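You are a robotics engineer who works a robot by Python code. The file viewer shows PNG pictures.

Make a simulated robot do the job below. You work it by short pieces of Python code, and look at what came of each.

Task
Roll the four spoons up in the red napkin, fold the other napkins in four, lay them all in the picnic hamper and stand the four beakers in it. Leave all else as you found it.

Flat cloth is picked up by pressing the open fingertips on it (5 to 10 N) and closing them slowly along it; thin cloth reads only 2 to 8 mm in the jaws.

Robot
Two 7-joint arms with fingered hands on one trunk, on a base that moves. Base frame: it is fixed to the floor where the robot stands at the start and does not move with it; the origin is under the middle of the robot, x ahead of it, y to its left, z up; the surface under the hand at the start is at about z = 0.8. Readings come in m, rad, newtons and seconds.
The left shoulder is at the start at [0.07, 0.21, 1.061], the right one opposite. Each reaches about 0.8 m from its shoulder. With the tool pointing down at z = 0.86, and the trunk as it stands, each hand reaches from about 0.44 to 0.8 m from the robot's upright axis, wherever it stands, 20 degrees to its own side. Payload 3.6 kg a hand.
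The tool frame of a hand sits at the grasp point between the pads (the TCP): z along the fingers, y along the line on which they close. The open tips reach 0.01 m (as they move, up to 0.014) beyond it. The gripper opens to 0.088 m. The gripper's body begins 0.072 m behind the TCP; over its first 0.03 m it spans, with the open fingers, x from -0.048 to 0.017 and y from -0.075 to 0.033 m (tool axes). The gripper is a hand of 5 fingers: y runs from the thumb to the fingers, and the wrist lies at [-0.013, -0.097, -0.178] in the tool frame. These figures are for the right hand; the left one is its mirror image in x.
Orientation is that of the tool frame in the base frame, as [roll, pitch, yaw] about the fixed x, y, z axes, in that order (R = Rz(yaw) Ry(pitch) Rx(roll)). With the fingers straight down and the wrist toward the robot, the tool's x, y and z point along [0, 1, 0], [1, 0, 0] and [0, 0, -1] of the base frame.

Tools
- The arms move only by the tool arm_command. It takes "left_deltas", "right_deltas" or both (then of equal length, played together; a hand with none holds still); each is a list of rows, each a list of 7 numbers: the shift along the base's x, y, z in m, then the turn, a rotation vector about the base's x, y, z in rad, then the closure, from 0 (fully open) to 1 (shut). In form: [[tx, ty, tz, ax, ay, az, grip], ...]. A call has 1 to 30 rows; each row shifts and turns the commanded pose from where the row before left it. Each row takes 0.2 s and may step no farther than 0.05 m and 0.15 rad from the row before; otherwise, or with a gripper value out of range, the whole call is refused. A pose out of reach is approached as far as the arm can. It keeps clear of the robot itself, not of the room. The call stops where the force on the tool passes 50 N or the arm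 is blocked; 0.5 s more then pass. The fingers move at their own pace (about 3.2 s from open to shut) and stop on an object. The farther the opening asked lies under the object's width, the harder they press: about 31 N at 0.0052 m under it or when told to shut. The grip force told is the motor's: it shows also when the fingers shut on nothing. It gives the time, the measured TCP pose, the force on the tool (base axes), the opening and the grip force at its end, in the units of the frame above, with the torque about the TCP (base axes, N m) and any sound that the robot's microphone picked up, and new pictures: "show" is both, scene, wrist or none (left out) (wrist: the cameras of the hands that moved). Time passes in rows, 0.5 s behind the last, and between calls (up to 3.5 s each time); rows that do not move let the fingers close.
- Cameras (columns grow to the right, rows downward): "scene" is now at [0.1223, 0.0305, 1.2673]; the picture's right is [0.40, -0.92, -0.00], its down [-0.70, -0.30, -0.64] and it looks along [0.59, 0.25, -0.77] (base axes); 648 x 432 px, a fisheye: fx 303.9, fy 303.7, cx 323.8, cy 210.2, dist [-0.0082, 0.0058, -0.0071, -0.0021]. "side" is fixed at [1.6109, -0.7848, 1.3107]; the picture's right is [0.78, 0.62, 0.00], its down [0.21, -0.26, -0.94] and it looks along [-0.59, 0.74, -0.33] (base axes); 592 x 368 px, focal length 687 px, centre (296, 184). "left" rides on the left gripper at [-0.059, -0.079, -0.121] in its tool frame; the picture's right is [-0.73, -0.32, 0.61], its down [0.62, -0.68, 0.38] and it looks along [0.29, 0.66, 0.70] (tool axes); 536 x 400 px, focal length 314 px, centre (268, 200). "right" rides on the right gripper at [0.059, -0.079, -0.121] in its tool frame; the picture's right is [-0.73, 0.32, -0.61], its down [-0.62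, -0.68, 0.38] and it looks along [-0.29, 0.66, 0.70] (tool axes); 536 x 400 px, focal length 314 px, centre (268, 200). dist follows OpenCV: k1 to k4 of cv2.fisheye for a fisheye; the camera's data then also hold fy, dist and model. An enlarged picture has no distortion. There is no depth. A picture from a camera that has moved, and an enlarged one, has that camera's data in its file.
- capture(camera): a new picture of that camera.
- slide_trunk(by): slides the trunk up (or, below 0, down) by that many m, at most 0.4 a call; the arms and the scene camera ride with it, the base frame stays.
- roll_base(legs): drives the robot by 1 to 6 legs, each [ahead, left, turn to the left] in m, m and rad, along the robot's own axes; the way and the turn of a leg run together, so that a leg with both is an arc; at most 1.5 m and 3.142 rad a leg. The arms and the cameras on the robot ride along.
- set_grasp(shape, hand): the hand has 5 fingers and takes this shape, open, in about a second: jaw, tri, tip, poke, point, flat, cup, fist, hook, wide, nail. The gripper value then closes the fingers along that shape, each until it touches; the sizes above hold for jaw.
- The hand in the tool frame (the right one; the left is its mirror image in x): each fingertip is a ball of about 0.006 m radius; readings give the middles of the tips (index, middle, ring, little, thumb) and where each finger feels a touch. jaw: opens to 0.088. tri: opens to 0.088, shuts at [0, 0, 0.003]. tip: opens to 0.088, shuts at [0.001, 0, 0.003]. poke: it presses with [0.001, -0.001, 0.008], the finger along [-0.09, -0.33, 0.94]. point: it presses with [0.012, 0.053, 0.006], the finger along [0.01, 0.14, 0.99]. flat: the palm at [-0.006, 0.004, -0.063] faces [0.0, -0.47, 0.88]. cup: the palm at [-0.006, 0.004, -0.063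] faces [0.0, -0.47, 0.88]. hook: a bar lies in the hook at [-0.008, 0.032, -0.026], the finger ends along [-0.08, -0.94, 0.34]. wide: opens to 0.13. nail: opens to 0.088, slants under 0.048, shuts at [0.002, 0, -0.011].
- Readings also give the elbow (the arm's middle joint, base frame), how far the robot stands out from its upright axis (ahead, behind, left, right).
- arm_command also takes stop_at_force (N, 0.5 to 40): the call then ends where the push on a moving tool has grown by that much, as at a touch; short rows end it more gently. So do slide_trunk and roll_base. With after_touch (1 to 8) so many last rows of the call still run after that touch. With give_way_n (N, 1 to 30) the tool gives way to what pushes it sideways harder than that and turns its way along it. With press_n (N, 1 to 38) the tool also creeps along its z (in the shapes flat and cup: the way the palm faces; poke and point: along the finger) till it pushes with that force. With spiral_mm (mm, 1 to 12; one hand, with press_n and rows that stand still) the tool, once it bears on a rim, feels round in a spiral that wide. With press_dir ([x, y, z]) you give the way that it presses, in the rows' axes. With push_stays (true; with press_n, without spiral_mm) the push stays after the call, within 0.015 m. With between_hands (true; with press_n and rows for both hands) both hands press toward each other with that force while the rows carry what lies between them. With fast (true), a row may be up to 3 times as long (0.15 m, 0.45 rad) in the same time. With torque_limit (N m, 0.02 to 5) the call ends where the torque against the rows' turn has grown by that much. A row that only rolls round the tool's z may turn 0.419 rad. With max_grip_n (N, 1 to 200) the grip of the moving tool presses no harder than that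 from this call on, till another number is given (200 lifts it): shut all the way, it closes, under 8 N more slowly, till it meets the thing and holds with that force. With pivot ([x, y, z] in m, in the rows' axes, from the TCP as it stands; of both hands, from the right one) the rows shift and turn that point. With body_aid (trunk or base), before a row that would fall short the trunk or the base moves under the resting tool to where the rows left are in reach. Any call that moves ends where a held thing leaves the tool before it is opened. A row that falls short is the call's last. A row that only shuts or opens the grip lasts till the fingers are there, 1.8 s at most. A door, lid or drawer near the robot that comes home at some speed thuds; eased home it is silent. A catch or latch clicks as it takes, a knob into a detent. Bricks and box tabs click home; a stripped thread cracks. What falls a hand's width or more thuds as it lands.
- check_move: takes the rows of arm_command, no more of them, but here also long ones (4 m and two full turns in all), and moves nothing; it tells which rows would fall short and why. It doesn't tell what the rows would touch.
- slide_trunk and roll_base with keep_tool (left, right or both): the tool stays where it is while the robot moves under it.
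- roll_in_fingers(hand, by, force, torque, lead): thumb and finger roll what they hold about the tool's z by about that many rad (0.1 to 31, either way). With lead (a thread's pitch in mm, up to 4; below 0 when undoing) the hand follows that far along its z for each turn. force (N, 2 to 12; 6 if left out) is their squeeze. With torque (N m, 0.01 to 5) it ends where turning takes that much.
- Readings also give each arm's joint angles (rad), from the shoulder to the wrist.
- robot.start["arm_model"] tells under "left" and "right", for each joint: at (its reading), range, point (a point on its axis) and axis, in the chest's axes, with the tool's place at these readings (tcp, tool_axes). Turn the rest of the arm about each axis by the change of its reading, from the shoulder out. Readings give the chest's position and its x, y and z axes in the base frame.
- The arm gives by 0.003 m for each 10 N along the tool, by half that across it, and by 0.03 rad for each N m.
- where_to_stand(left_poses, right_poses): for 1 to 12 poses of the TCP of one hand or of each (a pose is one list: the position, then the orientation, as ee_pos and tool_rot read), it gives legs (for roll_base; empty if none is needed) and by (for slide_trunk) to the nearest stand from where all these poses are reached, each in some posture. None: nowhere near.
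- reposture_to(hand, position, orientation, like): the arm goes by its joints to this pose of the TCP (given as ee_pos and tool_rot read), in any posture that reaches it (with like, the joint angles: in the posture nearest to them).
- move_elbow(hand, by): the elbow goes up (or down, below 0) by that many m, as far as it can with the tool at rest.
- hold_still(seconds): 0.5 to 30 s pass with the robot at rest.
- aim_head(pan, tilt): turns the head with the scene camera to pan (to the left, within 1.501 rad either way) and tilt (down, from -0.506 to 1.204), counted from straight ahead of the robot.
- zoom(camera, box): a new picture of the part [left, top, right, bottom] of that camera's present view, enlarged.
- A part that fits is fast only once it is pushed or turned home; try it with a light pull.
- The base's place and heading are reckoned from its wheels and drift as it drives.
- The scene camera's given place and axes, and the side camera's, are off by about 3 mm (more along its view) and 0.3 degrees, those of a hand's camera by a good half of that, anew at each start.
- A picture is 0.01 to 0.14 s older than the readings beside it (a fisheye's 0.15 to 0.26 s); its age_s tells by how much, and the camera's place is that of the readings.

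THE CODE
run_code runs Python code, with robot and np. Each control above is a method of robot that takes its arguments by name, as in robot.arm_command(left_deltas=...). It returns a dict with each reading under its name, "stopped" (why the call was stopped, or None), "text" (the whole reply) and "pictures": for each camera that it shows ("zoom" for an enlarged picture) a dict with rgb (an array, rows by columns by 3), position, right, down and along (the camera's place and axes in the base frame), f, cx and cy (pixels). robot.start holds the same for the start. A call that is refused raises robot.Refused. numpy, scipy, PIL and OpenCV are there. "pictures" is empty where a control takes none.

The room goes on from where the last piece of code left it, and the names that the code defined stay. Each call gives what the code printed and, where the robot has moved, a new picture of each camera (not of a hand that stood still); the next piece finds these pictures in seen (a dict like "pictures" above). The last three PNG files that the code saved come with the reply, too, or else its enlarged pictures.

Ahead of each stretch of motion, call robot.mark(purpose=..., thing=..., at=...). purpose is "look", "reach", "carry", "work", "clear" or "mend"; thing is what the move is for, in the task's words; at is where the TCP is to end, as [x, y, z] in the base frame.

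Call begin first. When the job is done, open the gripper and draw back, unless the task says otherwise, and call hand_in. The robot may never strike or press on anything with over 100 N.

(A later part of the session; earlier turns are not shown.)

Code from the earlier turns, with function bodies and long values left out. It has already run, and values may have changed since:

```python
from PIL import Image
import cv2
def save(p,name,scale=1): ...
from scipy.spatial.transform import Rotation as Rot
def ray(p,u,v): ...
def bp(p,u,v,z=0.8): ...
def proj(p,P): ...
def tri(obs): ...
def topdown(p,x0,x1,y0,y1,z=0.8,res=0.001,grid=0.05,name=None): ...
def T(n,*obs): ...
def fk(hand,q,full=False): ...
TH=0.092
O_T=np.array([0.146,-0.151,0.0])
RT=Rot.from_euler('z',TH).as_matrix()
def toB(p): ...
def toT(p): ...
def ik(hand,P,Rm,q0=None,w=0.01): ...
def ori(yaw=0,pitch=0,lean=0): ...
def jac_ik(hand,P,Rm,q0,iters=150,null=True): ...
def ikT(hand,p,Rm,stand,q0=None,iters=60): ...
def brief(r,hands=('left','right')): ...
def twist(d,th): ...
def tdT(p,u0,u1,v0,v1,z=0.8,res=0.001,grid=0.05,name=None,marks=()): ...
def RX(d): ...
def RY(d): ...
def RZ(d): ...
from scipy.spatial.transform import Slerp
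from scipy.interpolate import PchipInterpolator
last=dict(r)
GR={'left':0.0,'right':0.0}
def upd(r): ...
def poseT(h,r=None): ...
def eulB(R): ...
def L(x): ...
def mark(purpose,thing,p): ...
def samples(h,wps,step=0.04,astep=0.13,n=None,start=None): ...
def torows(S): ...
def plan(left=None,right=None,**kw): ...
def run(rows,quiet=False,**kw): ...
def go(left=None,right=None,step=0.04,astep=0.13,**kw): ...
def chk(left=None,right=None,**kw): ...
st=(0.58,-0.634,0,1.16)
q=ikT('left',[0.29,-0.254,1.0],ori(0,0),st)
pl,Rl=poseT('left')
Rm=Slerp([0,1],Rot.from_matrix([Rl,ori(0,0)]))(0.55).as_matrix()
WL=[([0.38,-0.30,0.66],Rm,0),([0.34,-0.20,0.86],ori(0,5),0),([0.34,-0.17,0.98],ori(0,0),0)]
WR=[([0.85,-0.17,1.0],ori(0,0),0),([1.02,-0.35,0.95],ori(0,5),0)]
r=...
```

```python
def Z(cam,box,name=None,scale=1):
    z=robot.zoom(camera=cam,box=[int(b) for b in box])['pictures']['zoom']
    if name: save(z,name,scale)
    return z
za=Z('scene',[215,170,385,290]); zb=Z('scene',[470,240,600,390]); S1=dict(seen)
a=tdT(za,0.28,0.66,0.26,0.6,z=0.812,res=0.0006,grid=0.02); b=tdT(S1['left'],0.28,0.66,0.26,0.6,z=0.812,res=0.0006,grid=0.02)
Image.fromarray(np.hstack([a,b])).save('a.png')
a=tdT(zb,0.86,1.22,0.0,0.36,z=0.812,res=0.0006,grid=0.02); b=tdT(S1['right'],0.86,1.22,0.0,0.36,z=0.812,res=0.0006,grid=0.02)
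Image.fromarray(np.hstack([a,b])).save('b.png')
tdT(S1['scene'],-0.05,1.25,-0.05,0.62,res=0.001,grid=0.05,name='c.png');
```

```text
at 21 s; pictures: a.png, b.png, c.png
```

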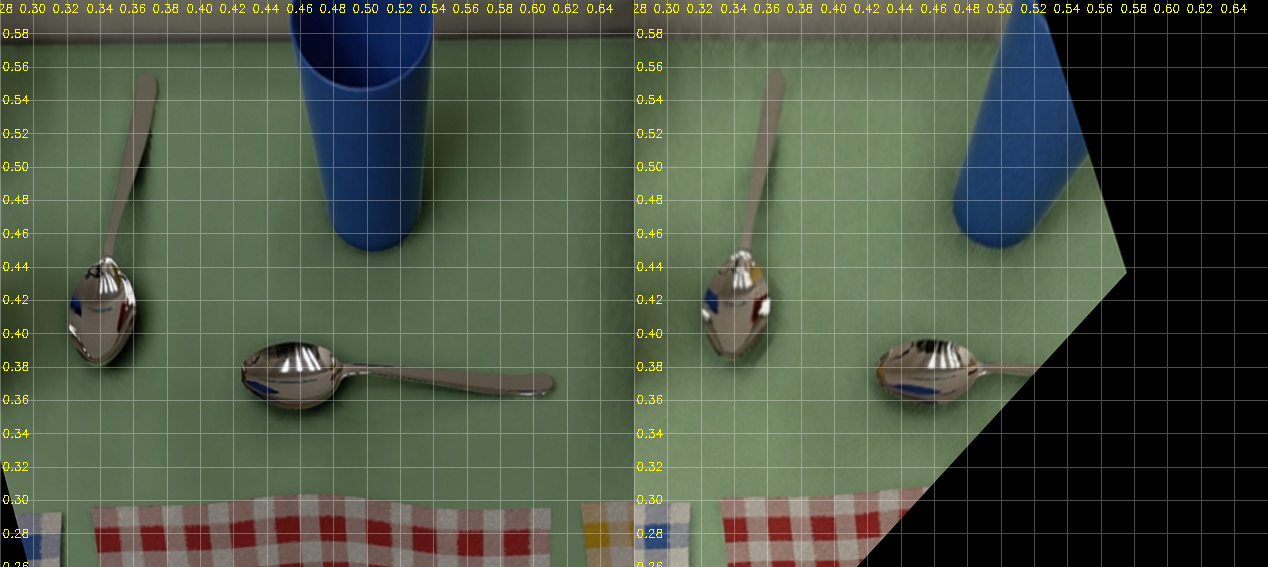

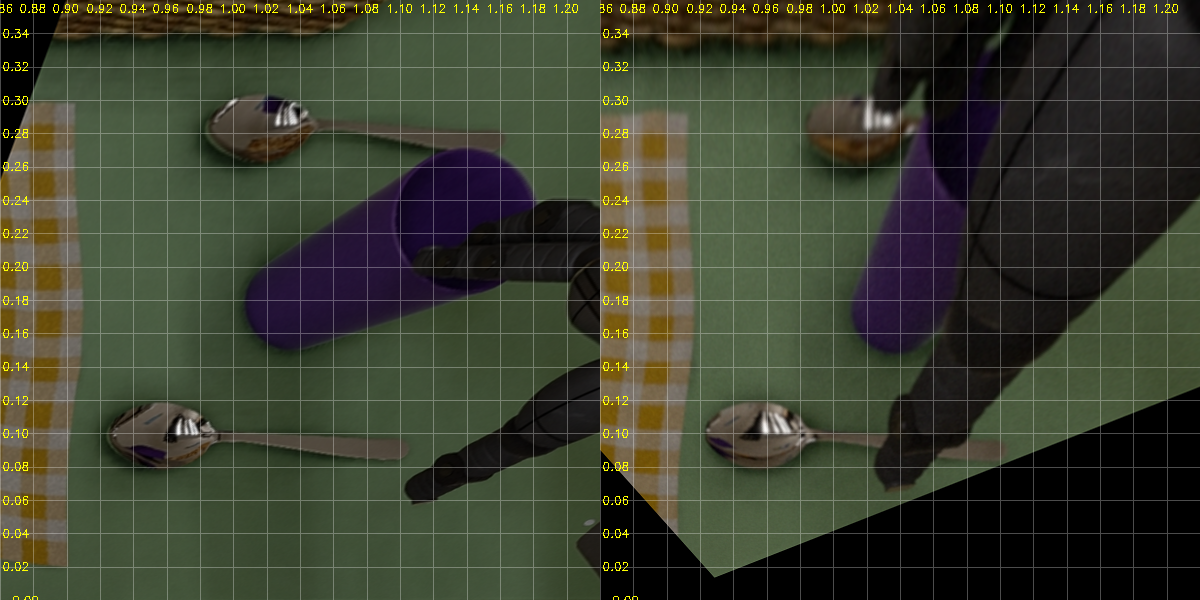

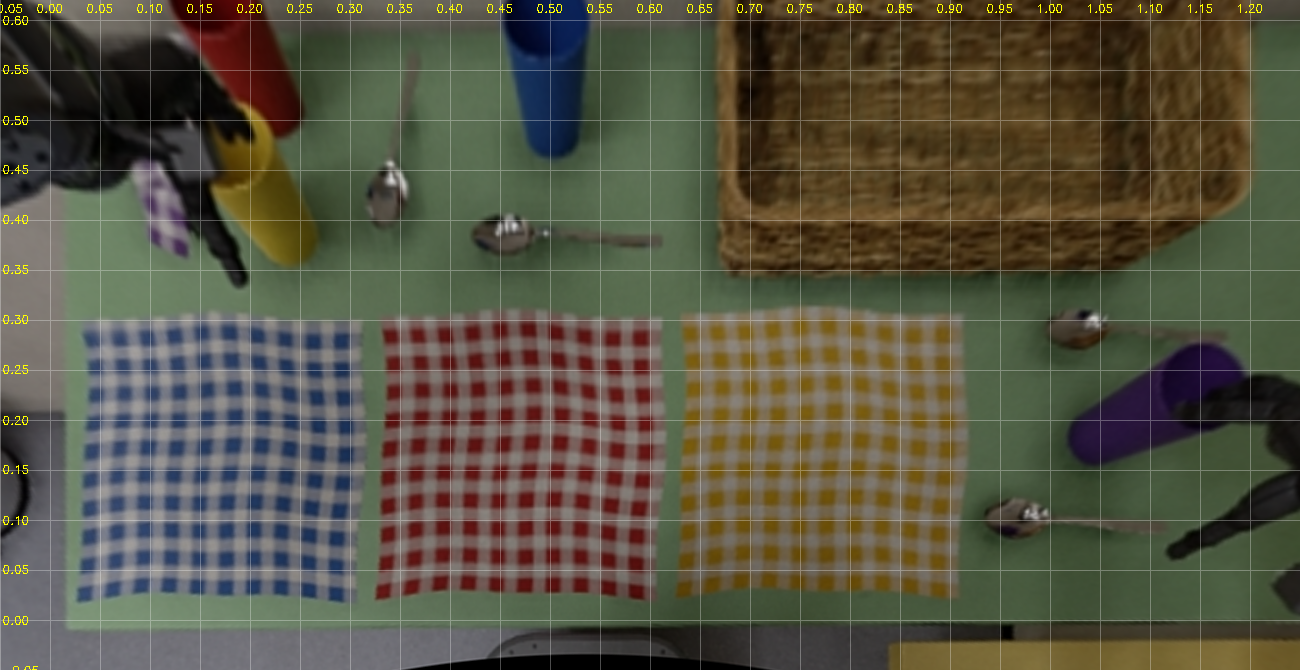

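```python
mark('reach','spoon',[0.51,0.376,0.812])
r=upd(robot.set_grasp(shape='tri',hand='left')); print(r['left_fingertips'],r['left_gripper_width'])
W=[([0.43,0.33,0.93],ori(0,5),0.5),([0.508,0.372,0.86],ori(0,8),0.62)]
chk(left=W+[([0.508,0.376,0.81],None,None)])
r=go(left=W+[(None,None,None,2)]); print(r['left_fingertips'],r['left_gripper_width'])
```

```text
[[-0.0082, 0.0497, 0.0022], [0.0067, 0.0503, 0.0028], [0.0205, -0.0058, -0.0421], [0.0314, -0.0078, -0.0471], [-0.0008, -0.0497, 0.0012]] 0.0864
check 9 : every row is in reach
left fingertips at the last pose, as now bent (base frame): [[0.62, 0.319, 0.815], [0.606, 0.319, 0.814], [0.597, 0.257, 0.851], [0.587, 0.253, 0.855], [0.622, 0.221, 0.802]]
t 24.4 stopped None base [0.6976, -0.2936, 1.661] chest z 1.1604
  left T [0.5086 0.3718 0.8599] F [1.4, -0.4, 0.6] w 0.0332 g 0.0 q [1.429, 0.414, -1.836, 1.752, 0.553, -1.236, 1.649] elb [0.23 0.17 1.11]
  > left joints allow a turn about the tool's z of: [1.047, -1.571]
[[-0.0079, 0.0215, 0.0031], [0.0071, 0.0224, 0.0029], [0.0207, -0.0065, -0.0473], [0.0298, -0.0072, -0.0505], [-0.0008, -0.0226, 0.0018]] 0.0332
at 24 s; pictures: scene, left, side
```

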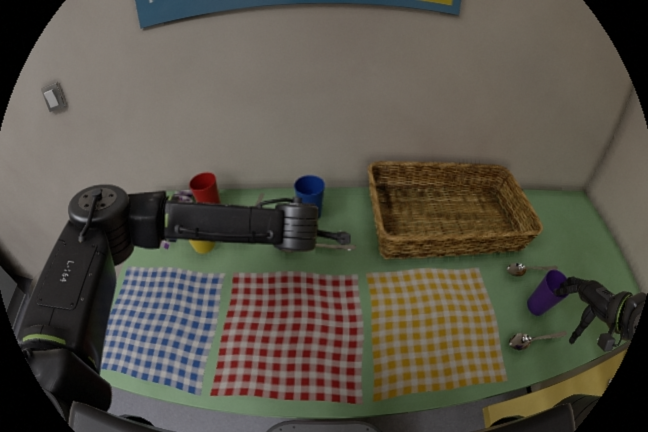

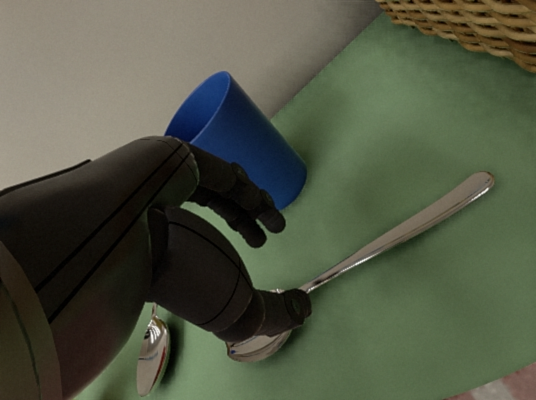

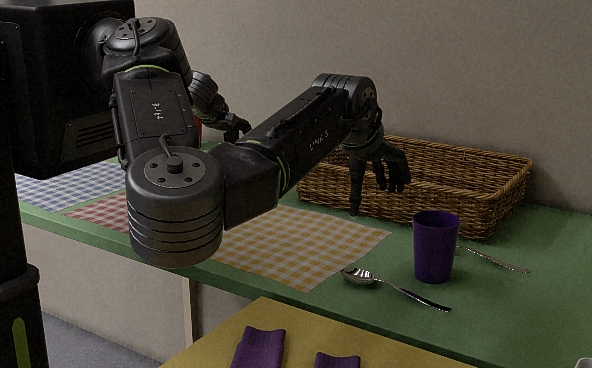

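```python
def bpT(p,u,v,z=0.8): return toT(bp(p,u,v,z))
def projT(p,P): return proj(p,np.asarray(P,float)@RT.T+O_T)
def triT(*obs):
    X,res=tri(obs); return toT(X),np.round(res,4)
zl=Z('left',[210,150,510,375])
def overlay(p,pts,name=None,scale=2,col=(0,255,255)):
    im=cv2.resize(np.ascontiguousarray(p['rgb']).astype(np.uint8),None,fx=scale,fy=scale,interpolation=cv2.INTER_CUBIC)
    for q in projT(p,np.array(pts)): cv2.drawMarker(im,(int(q[0]*scale),int(q[1]*scale)),col,cv2.MARKER_CROSS,8,1)
    if name: Image.fromarray(im).save(name)
    return im
SP_S=np.array([0,0.032,0.064,0.075,0.09,0.11,0.13,0.15,0.17,0.188]); SP_Z=np.array([.813,.812,.815,.817,.815,.811,.8065,.803,.802,.803])
def spoon(tip,ang,dz=0):
    a=np.radians(ang); return np.c_[tip[0]+SP_S*np.cos(a),tip[1]+SP_S*np.sin(a),SP_Z+dz]
def tips(h,r=None):
    r=r or last; p,R=poseT(h,r); return np.array(r[h+'_fingertips'])@R.T+p
overlay(zl,np.r_[spoon([0.425,0.376],0),tips('left')[[0,1,4]]],'a.png')
e=projT(za,[0.613,0.369,0.812]); print(triT((za,*e),(seen['left'],494,177)))
```

```text
(array([0.6151, 0.382 , 0.7947]), array([0.0003, 0.0003]))
at 24 s; pictures: a.png
```

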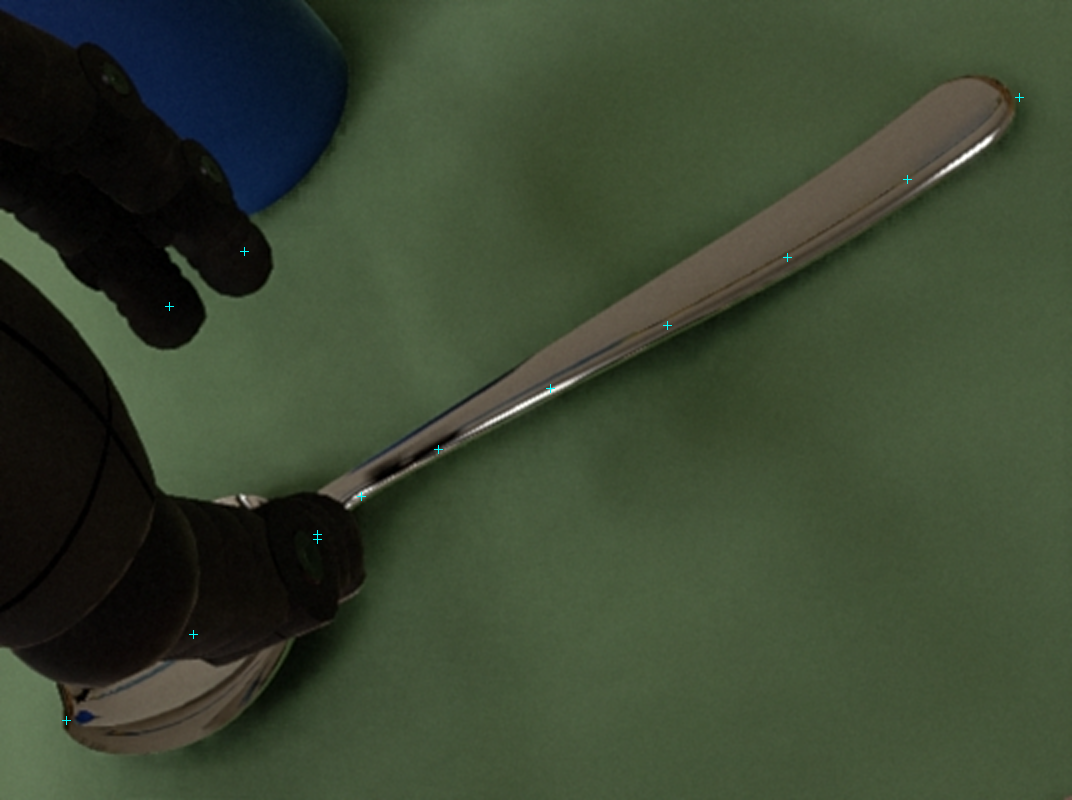

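```python
mark('reach','spoon',[0.512,0.3785,0.815])
r=go(left=[([0.512,0.3785,0.83],ori(0,0),0.66,2),([0.512,0.3785,0.815],None,0.7,2),(None,None,1.0,1),(None,None,1.0,2)],max_grip_n=15)
print(r['left_fingertips'])
zl=Z('left',[210,150,510,375],'a.png',2)
```

```text
t 27.9 stopped None base [0.6976, -0.2936, 1.661] chest z 1.1604
  left T [0.5119 0.3786 0.8152] F [1.1, -0.2, 0.0] w 0.0 g 6.9 q [1.361, 0.354, -1.824, 1.567, 0.675, -1.138, 1.532] elb [0.25 0.17 1.09]
  > left_touch: [[-0.0057, 0.0025, -0.0089], -, -, -, -]
  > left joints allow a turn about the tool's z of: [0.873, -1.396]
[[-0.0072, 0.0018, 0.0031], [0.0071, 0.0034, 0.0019], [0.0219, -0.0052, -0.0539], [0.0305, -0.0057, -0.0573], [0.0003, -0.0023, 0.0009]]
at 28 s; pictures: scene, left, side, a.png
```

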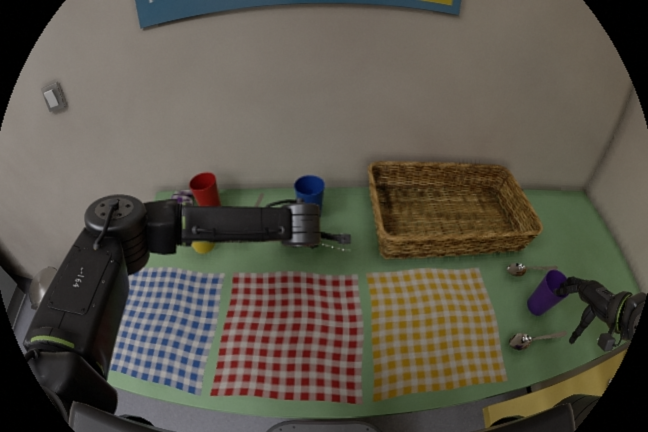

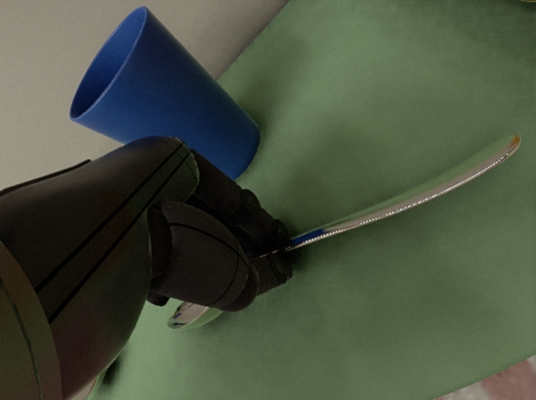

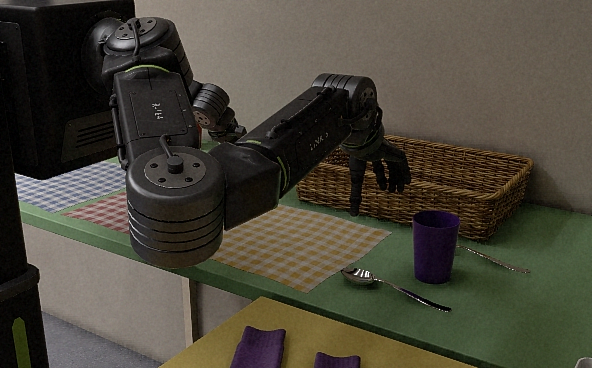

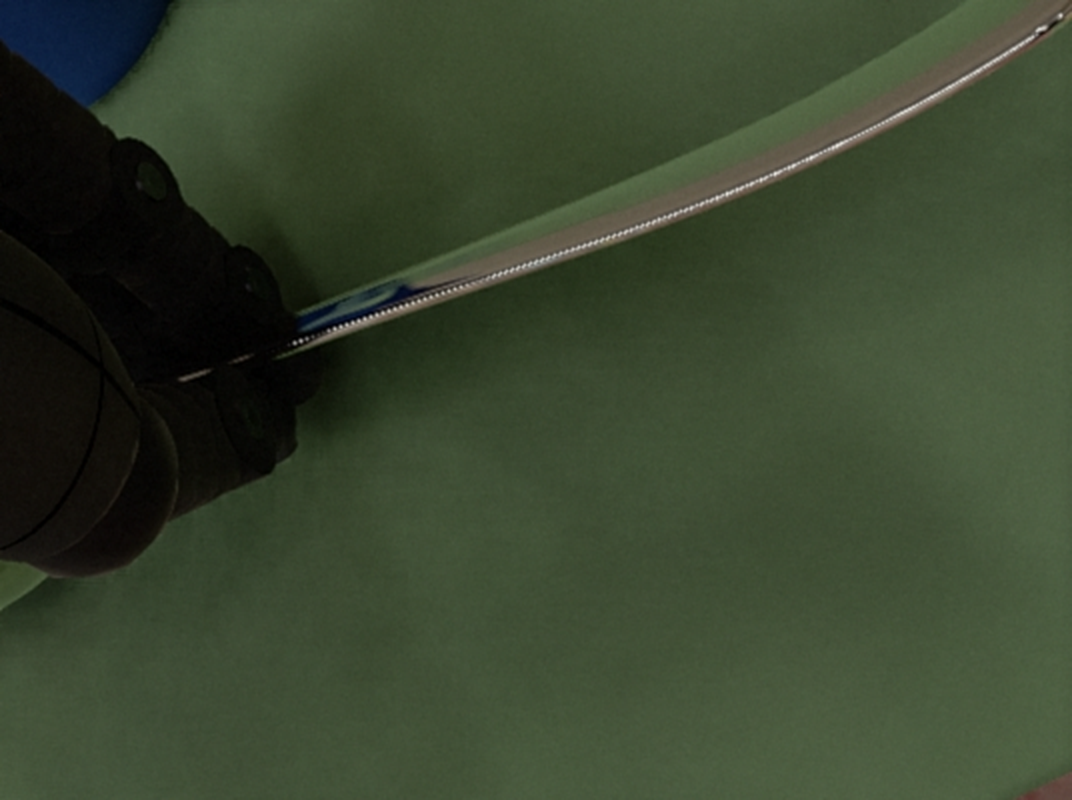

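```python
def hit_tool_plane(p,u,v,h,r=None,y=0.0):
    pp,R=poseT(h,r); o=toT(p['position']); d=RT.T@ray(p,u,v); n=R[:,1]
    t=((pp+y*n-o)@n)/(d@n); X=o+t*d; return X,R.T@(X-pp)
print(hit_tool_plane(seen['left'],520,140,'left'),hit_tool_plane(seen['left'],169,322,'left'))
mark('carry','spoon',[0.462,0.2,0.818])
W=[([0.51,0.37,0.84],None,1,2),([0.49,0.29,0.85],None,1,3),([0.462,0.2,0.84],None,1,3)]
chk(left=W+[([0.462,0.2,0.815],None,1)])
r=go(left=W); print(r['left_fingertips'])
zl=Z('left',[136,100,536,400],'a.png',2)
```

```text
(array([0.6328, 0.3787, 0.7693]), array([-0.1211, -0.    ,  0.0453])) (array([0.4501, 0.3785, 0.832 ]), array([ 0.062 , -0.    , -0.0165]))
check 9 : every row is in reach
left fingertips at the last pose, as now bent (base frame): [[0.594, 0.092, 0.812], [0.58, 0.092, 0.813], [0.567, 0.084, 0.869], [0.557, 0.082, 0.873], [0.587, 0.088, 0.814]]
t 30.2 stopped None base [0.6976, -0.2935, 1.661] chest z 1.1619
  left T [0.462  0.2007 0.8404] F [1.4, -0.3, -0.8] w 0.0 g 6.6 q [1.632, 0.489, -2.217, 2.328, 0.543, -1.393, 2.126] elb [0.2  0.16 1.16]
  > left_touch: [[-0.0056, 0.003, -0.0204], -, -, -, [-0.0026, -0.0025, -0.0159]]
  > left joints allow a turn about the tool's z of: [1.222, -1.047]
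[[-0.0081, 0.0001, 0.003], [0.0083, 0.0013, 0.0014], [0.0217, -0.0032, -0.0551], [0.0312, -0.0047, -0.0597], [0.0004, 0.0011, 0.0005]]
at 30 s; pictures: scene, left, side, a.png
```

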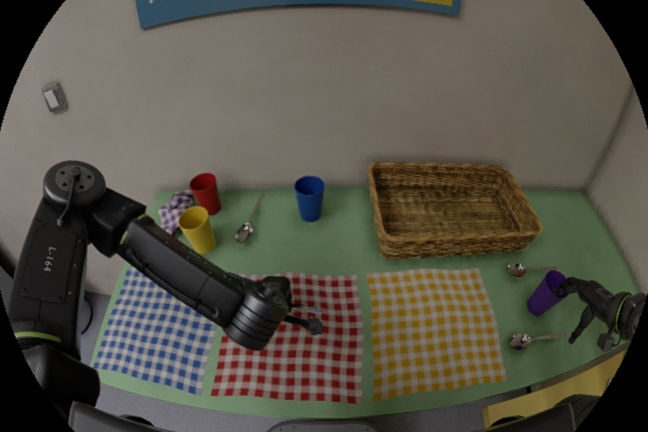

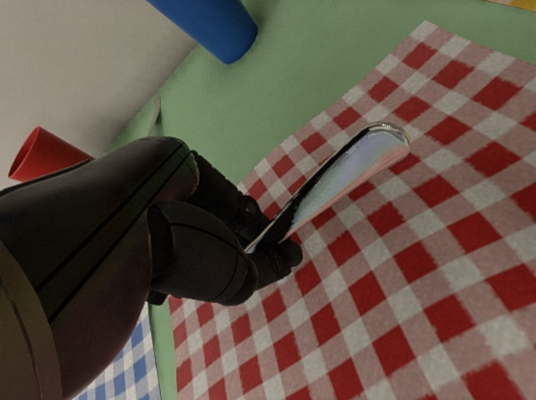

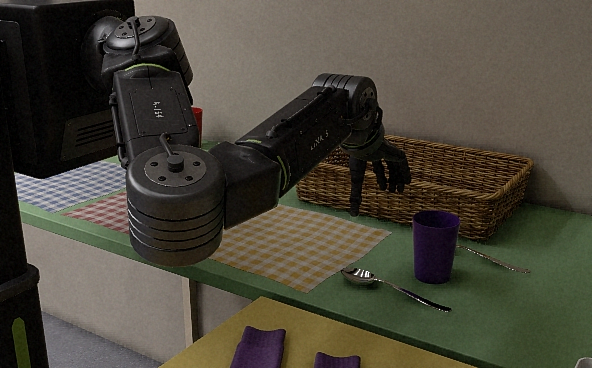

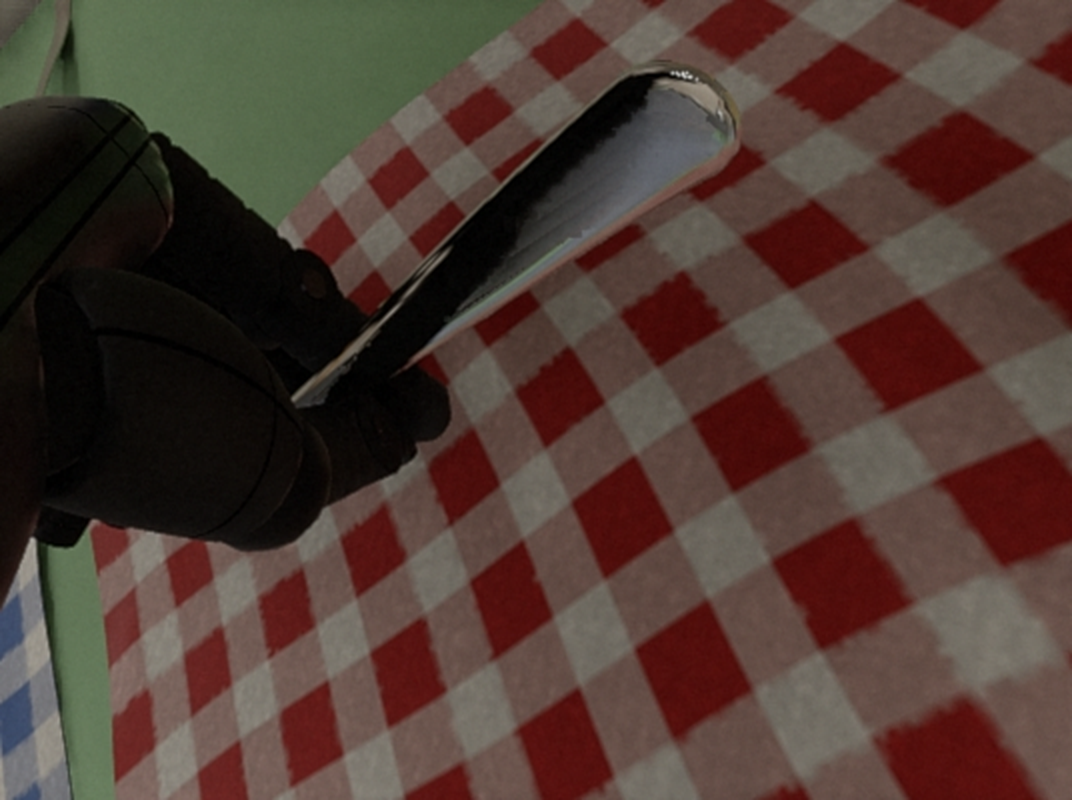

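```python
zs=Z('scene',[215,260,375,380],'a.png',1.5)
print(hit_tool_plane(seen['left'],398,128,'left'))
print(tips('left'))
zz=Z('side',[0,140,300,290],'b.png',1.5)
```

```text
(array([0.5395, 0.2007, 0.8604]), array([-0.0774, -0.    , -0.0202]))
[[0.4701 0.2008 0.8374]
 [0.4537 0.202  0.839 ]
 [0.4405 0.1973 0.8956]
 [0.431  0.1958 0.9002]
 [0.4616 0.2018 0.8399]]
at 30 s; pictures: a.png, b.png
```

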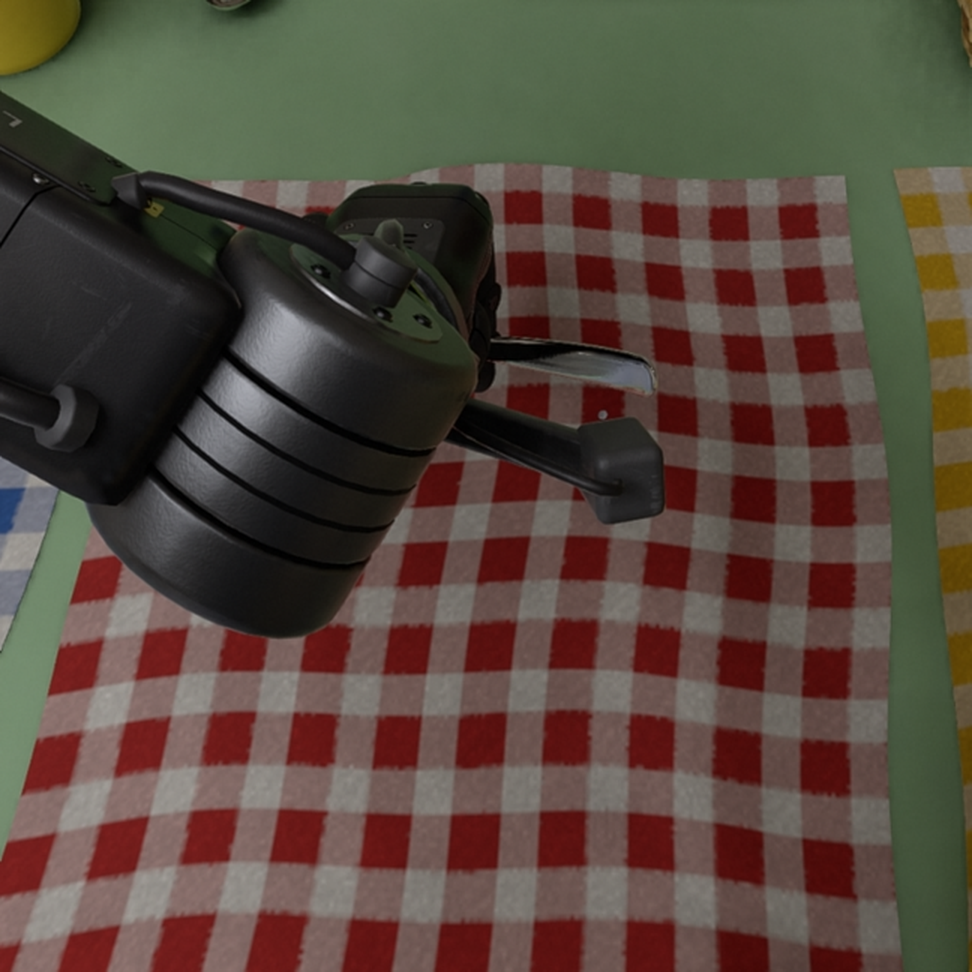

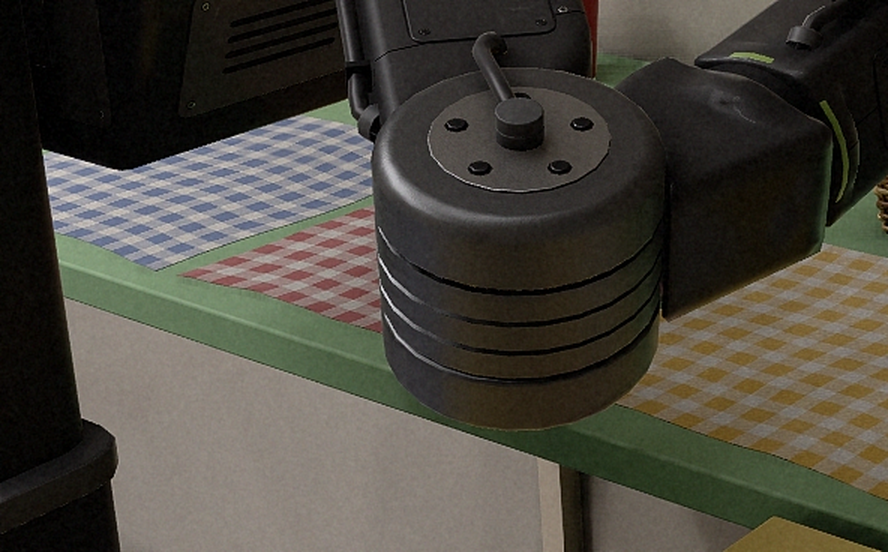

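```python
print(triT((zs,655/1.5,378/1.5),(zl,716/2,88/2)))
print(triT((zs,650/1.5,360/1.5),(zl,660/2,62/2)),triT((zs,653/1.5,394/1.5),(zl,737/2,140/2)))
zl2=Z('left',[100,190,330,362]); im=np.clip((zl2['rgb']/255.)**0.55*255,0,255).astype(np.uint8); Image.fromarray(im).resize((1072,800)).save('a.png')
```

```text
(array([0.5323, 0.1667, 0.9008]), array([0.0001, 0.0001]))
(array([0.5307, 0.1723, 0.9014]), array([0.0001, 0.0001])) (array([0.5313, 0.1635, 0.8973]), array([0.0005, 0.0005]))
at 30 s; pictures: a.png
```

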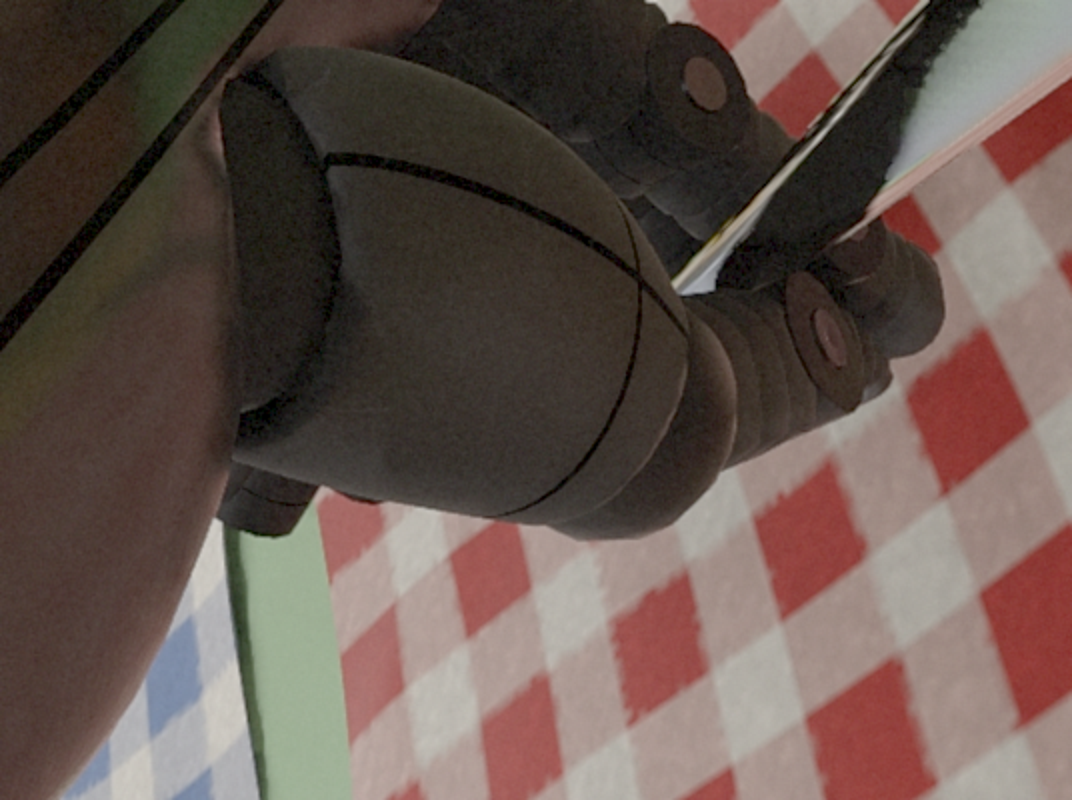

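```python
mark('carry','spoon',[0.474,0.203,0.813])
r=go(left=[([0.468,0.201,0.84],ori(20,-6),1,3),([0.474,0.203,0.8135],ori(20,-6),1,4)])
print(r['left_fingertips'])
zs=Z('scene',[215,260,375,380],'a.png',1.2)
```

```text
t 32.3 stopped None base [0.6976, -0.2936, 1.661] chest z 1.1626
  left T [0.4736 0.2025 0.8137] F [1.2, -0.9, -1.4] w 0.0 g 6.7 q [1.709, 0.262, -2.309, 2.164, 0.846, -1.323, 2.489] elb [0.27 0.18 1.18]
  > left_touch: [[-0.0043, 0.0004, -0.018], -, -, -, [-0.005, -0.0033, -0.018]]
  > left joints allow a turn about the tool's z of: [1.571, -1.222]
[[-0.007, -0.0018, 0.0019], [0.0077, 0.0021, 0.0019], [0.0217, -0.0032, -0.0551], [0.0312, -0.0047, -0.0597], [-0.0002, -0.0012, 0.0009]]
at 32 s; pictures: scene, left, side, a.png
```

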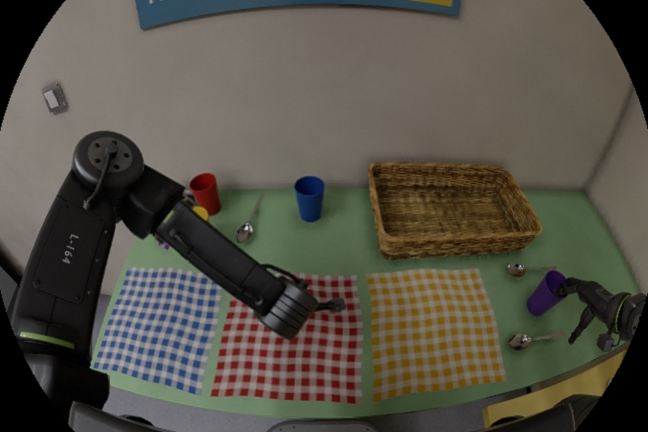

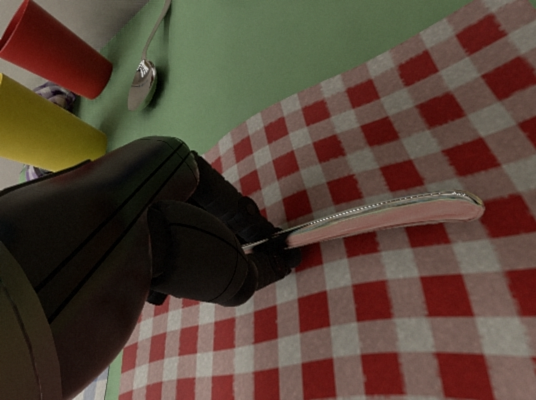

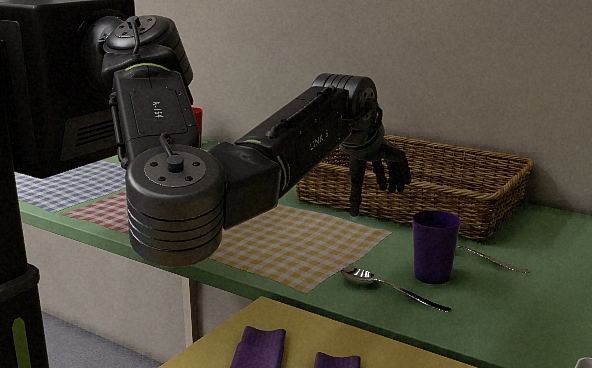

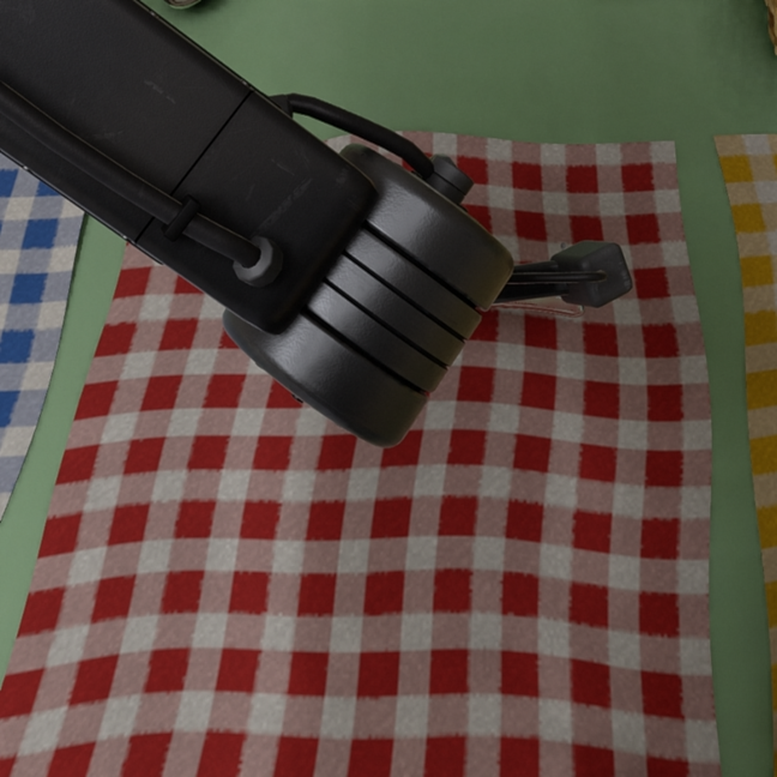

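```python
print(triT((zs,584/1.2,312/1.2),(seen['left'],484,208)))
mark('clear','spoon',[0.474,0.21,0.88])
r=go(left=[([0.474,0.203,0.8145],ori(20,-24),1,3),([0.474,0.203,0.8165],None,0.78,4),([0.474,0.203,0.822],None,0.72,2),([0.465,0.22,0.88],ori(25,-15),0.65,2)])
zl=Z('left',[136,100,536,400],'a.png',1.5)
```

```text
(array([0.5586, 0.1911, 0.8398]), array([0.0005, 0.0005]))
t 37.8 stopped None base [0.6976, -0.2935, 1.661] chest z 1.1617
  left T [0.4658 0.2199 0.879 ] F [1.2, -0.6, -2.1] w 0.0286 g 0.1 q [1.866, 0.414, -2.183, 2.155, 1.189, -1.236, 2.255] elb [0.22 0.17 1.23]
  > left joints allow a turn about the tool's z of: [1.222, -1.571]
at 38 s; pictures: scene, left, side, a.png
```

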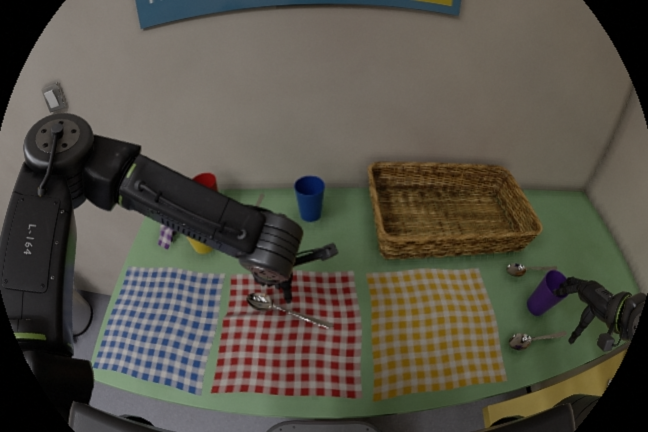

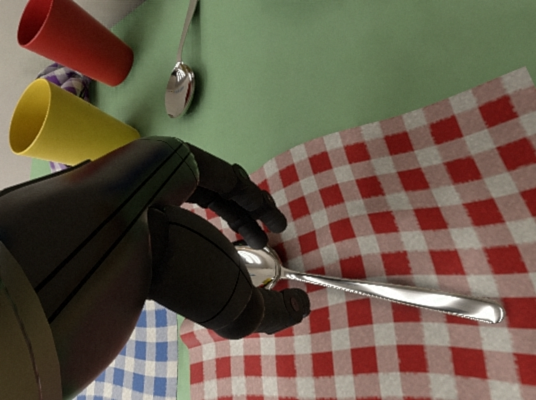

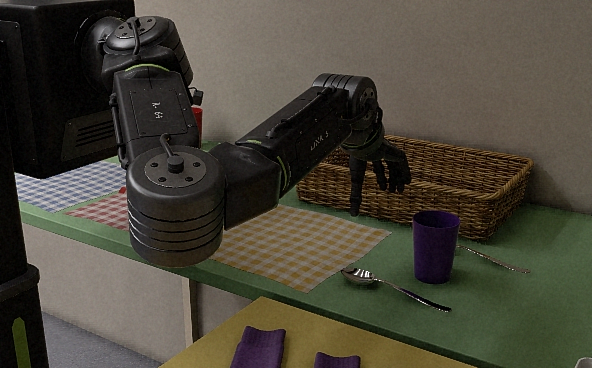

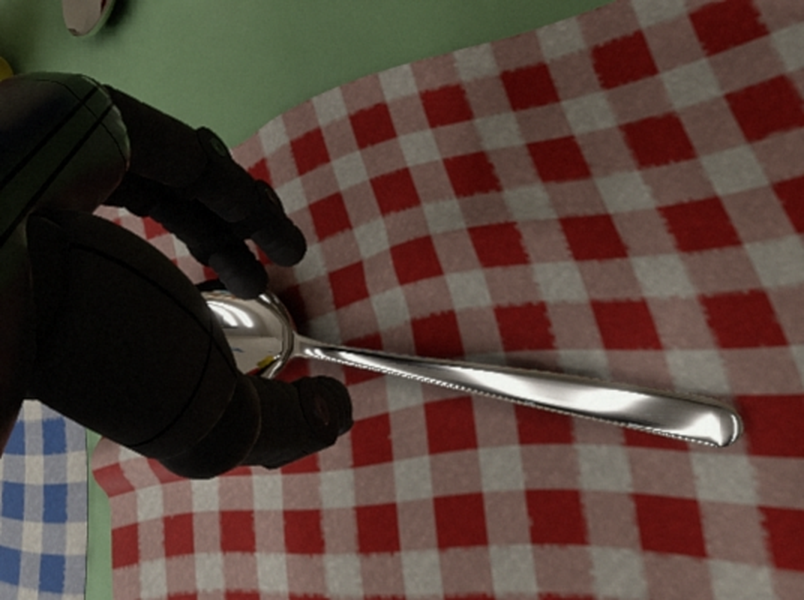

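```python
zs=Z('scene',[205,262,375,402]); zs2_=Z('scene',[240,280,340,340],'b.png',1.5)
tdT(zs,0.29,0.65,0.0,0.34,z=0.803,res=0.0004,grid=0.02,name='a.png');
```

```text
at 38 s; pictures: b.png, a.png
```

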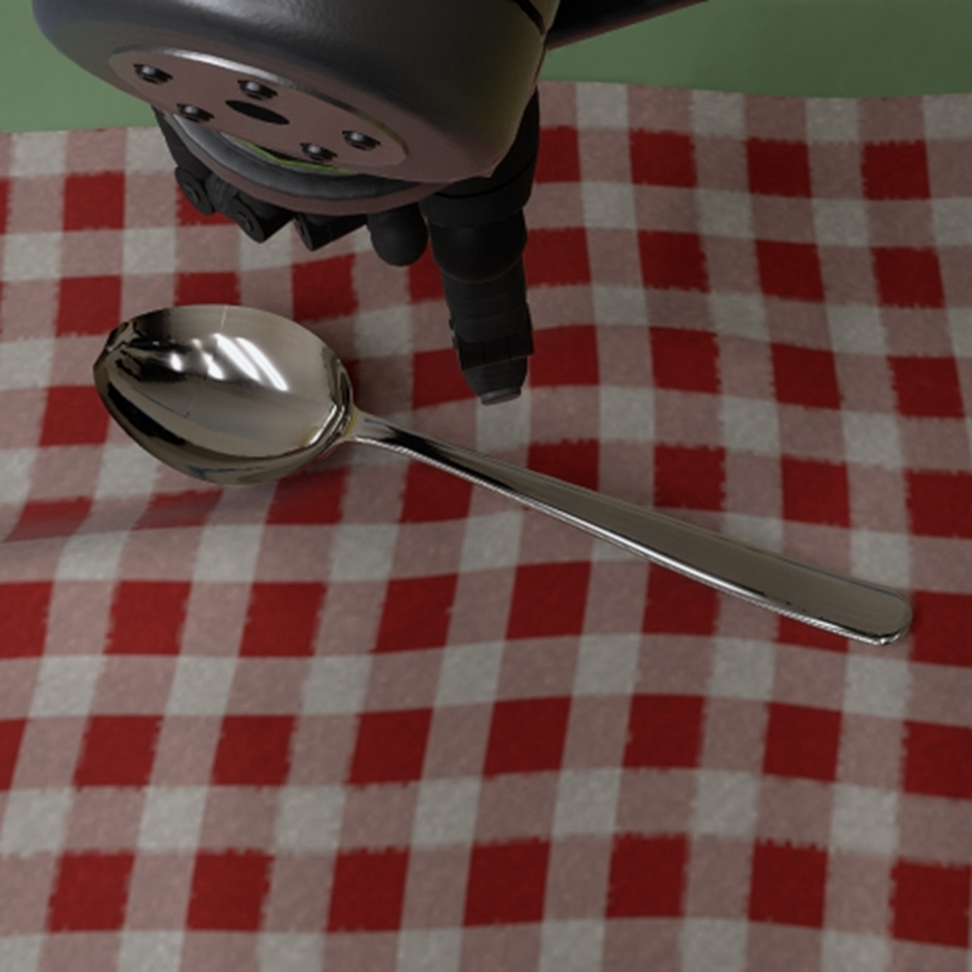

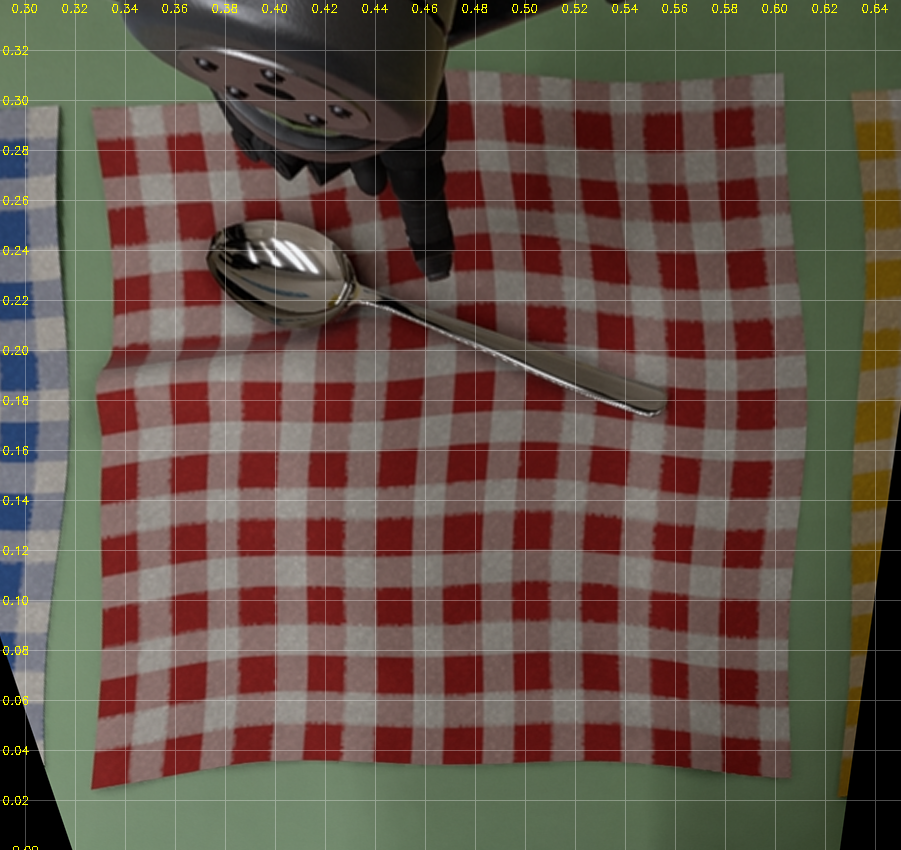

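```python
def stand():
    x,y,h=last['robot x, y, heading']; c=toT(last['chest position']); return (c[0],c[1],np.degrees(h-TH)-90,c[2])
print(stand())
for t,pi in [(0,0),(10,0),(10,-8),(20,-8)]:
    Rg=RX(t)@ori(81.4,pi); print(t,pi,ikT('left',[0.342,0.413,0.8145],Rg,stand(),last['left_joint angles']),ikT('left',[0.404,0.227,0.825],RZ(-81.4)@Rg,stand())[1:4])
mark('mend','spoon',[0.484,0.237,0.8165])
r=go(left=[([0.484,0.204,0.84],ori(0,0),0.65,3),([0.484,0.204,0.8165],None,None,2),([0.484,0.237,0.8165],None,None,5),([0.484,0.230,0.822],None,None,1),([0.47,0.24,0.87],ori(10,0),0.55,2)])
zl=Z('left',[136,100,536,400]); tdT(zl,0.36,0.62,0.13,0.33,z=0.808,res=0.0004,grid=0.02,name='a.png');
```

```text
(np.float64(0.5372708031306668), np.float64(-0.18614643188449317), np.float64(-0.1029219439738398), np.float64(1.1617))
0 0 (array([ 1.6241,  0.1699, -2.3738,  1.0875,  1.5223, -1.3464,  2.3877]), np.float64(0.0), np.float64(0.0), np.float64(0.07), array([0.2956, 0.1894, 1.1576])) (np.float64(0.0), np.float64(0.0), np.float64(0.15))
10 0 (array([ 1.6408,  0.2348, -2.352 ,  1.2686,  1.3198, -1.3153,  2.6478]), np.float64(0.0), np.float64(0.0), np.float64(0.1), array([0.2763, 0.1868, 1.163 ])) (np.float64(0.0), np.float64(0.0), np.float64(0.21))
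10 -8 (array([ 1.636 ,  0.339 , -2.2723,  1.3149,  1.3127, -1.2406,  2.5842]), np.float64(0.0), np.float64(0.0), np.float64(0.17), array([0.2465, 0.1803, 1.1628])) (np.float64(0.0), np.float64(0.0), np.float64(0.26))
20 -8 (array([ 1.5863,  0.4209, -2.1962,  1.4586,  1.0346, -1.2781,  2.8034]), np.float64(0.0), np.float64(0.0), np.float64(0.14), array([0.2237, 0.1729, 1.1497])) (np.float64(0.0), np.float64(0.0), np.float64(0.27))
t 41.6 stopped None base [0.6976, -0.2936, 1.661] chest z 1.1615
  left T [0.4693 0.2397 0.8705] F [1.1, -0.4, -1.0] w 0.0359 g 0.0 q [1.871, 0.332, -2.293, 2.22, 0.817, -1.279, 2.297] elb [0.25 0.17 1.23]
  > left joints allow a turn about the tool's z of: [1.222, -1.571]
at 42 s; pictures: scene, left, side, a.png
```

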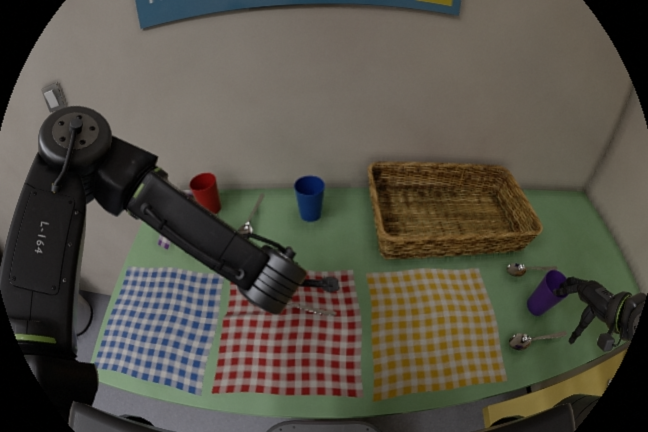

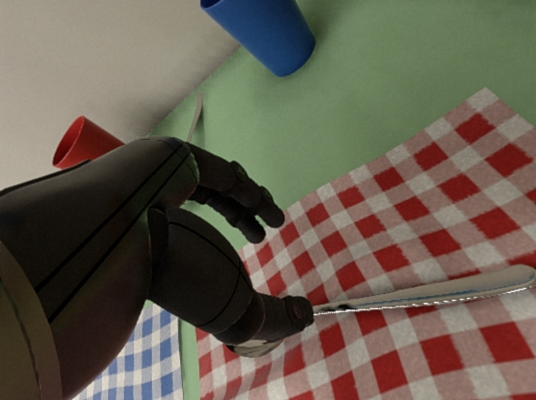

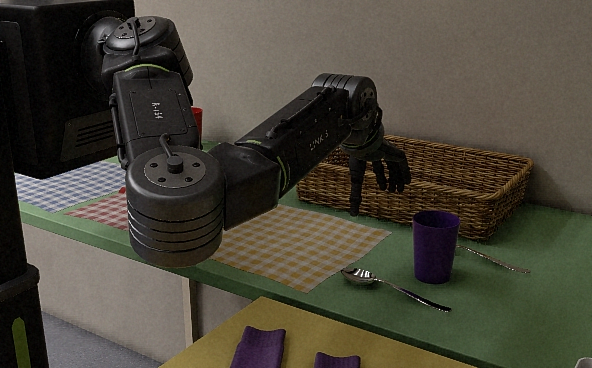

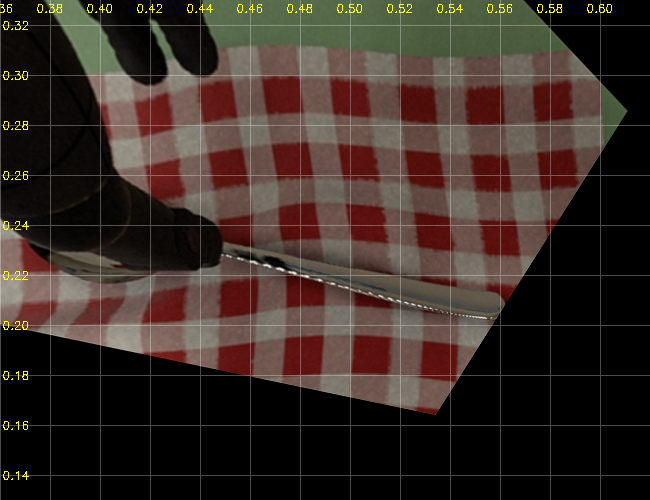

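```python
Rg=RX(8)@ori(81.4,0)
W=[([0.38,0.35,0.90],Slerp([0,1],Rot.from_matrix([poseT('left')[1],Rg]))(0.7).as_matrix(),0.4),([0.343,0.408,0.85],Rg,0.33)]
chk(left=W+[([0.342,0.413,0.814],None,None)])
mark('reach','spoon',[0.342,0.413,0.814])
r=go(left=W); print(r['left_fingertips'])
zl=Z('left',[136,100,536,400]); 
zs=Z('scene',[205,262,375,402]); 
a=tdT(zl,0.28,0.42,0.34,0.58,z=0.813,res=0.0004,grid=0.02); b=tdT(zs,0.32,0.62,0.09,0.33,z=0.81,res=0.0004,grid=0.02)
Image.fromarray(np.hstack([a,b[:a.shape[0]]])).save('a.png')
```

```text
check 11 : every row is in reach
left fingertips at the last pose, as now bent (base frame): [[0.423, 0.301, 0.811], [0.423, 0.287, 0.809], [0.453, 0.264, 0.857], [0.453, 0.255, 0.861], [0.474, 0.291, 0.81]]
t 44.3 stopped None base [0.6976, -0.2936, 1.661] chest z 1.16
  left T [0.342  0.4079 0.8496] F [1.9, -0.8, -3.0] w 0.0605 g 0.0 q [1.756, 0.241, -2.381, 1.342, 1.421, -1.337, 2.606] elb [0.27 0.18 1.2 ]
  > left joints allow a turn about the tool's z of: [1.92, -0.524]
[[-0.0089, 0.0345, 0.0035], [0.0069, 0.035, 0.0034], [0.0212, -0.0064, -0.0468], [0.0304, -0.0061, -0.0521], [0.0001, -0.0366, 0.0031]]
at 44 s; pictures: scene, left, side, a.png
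```

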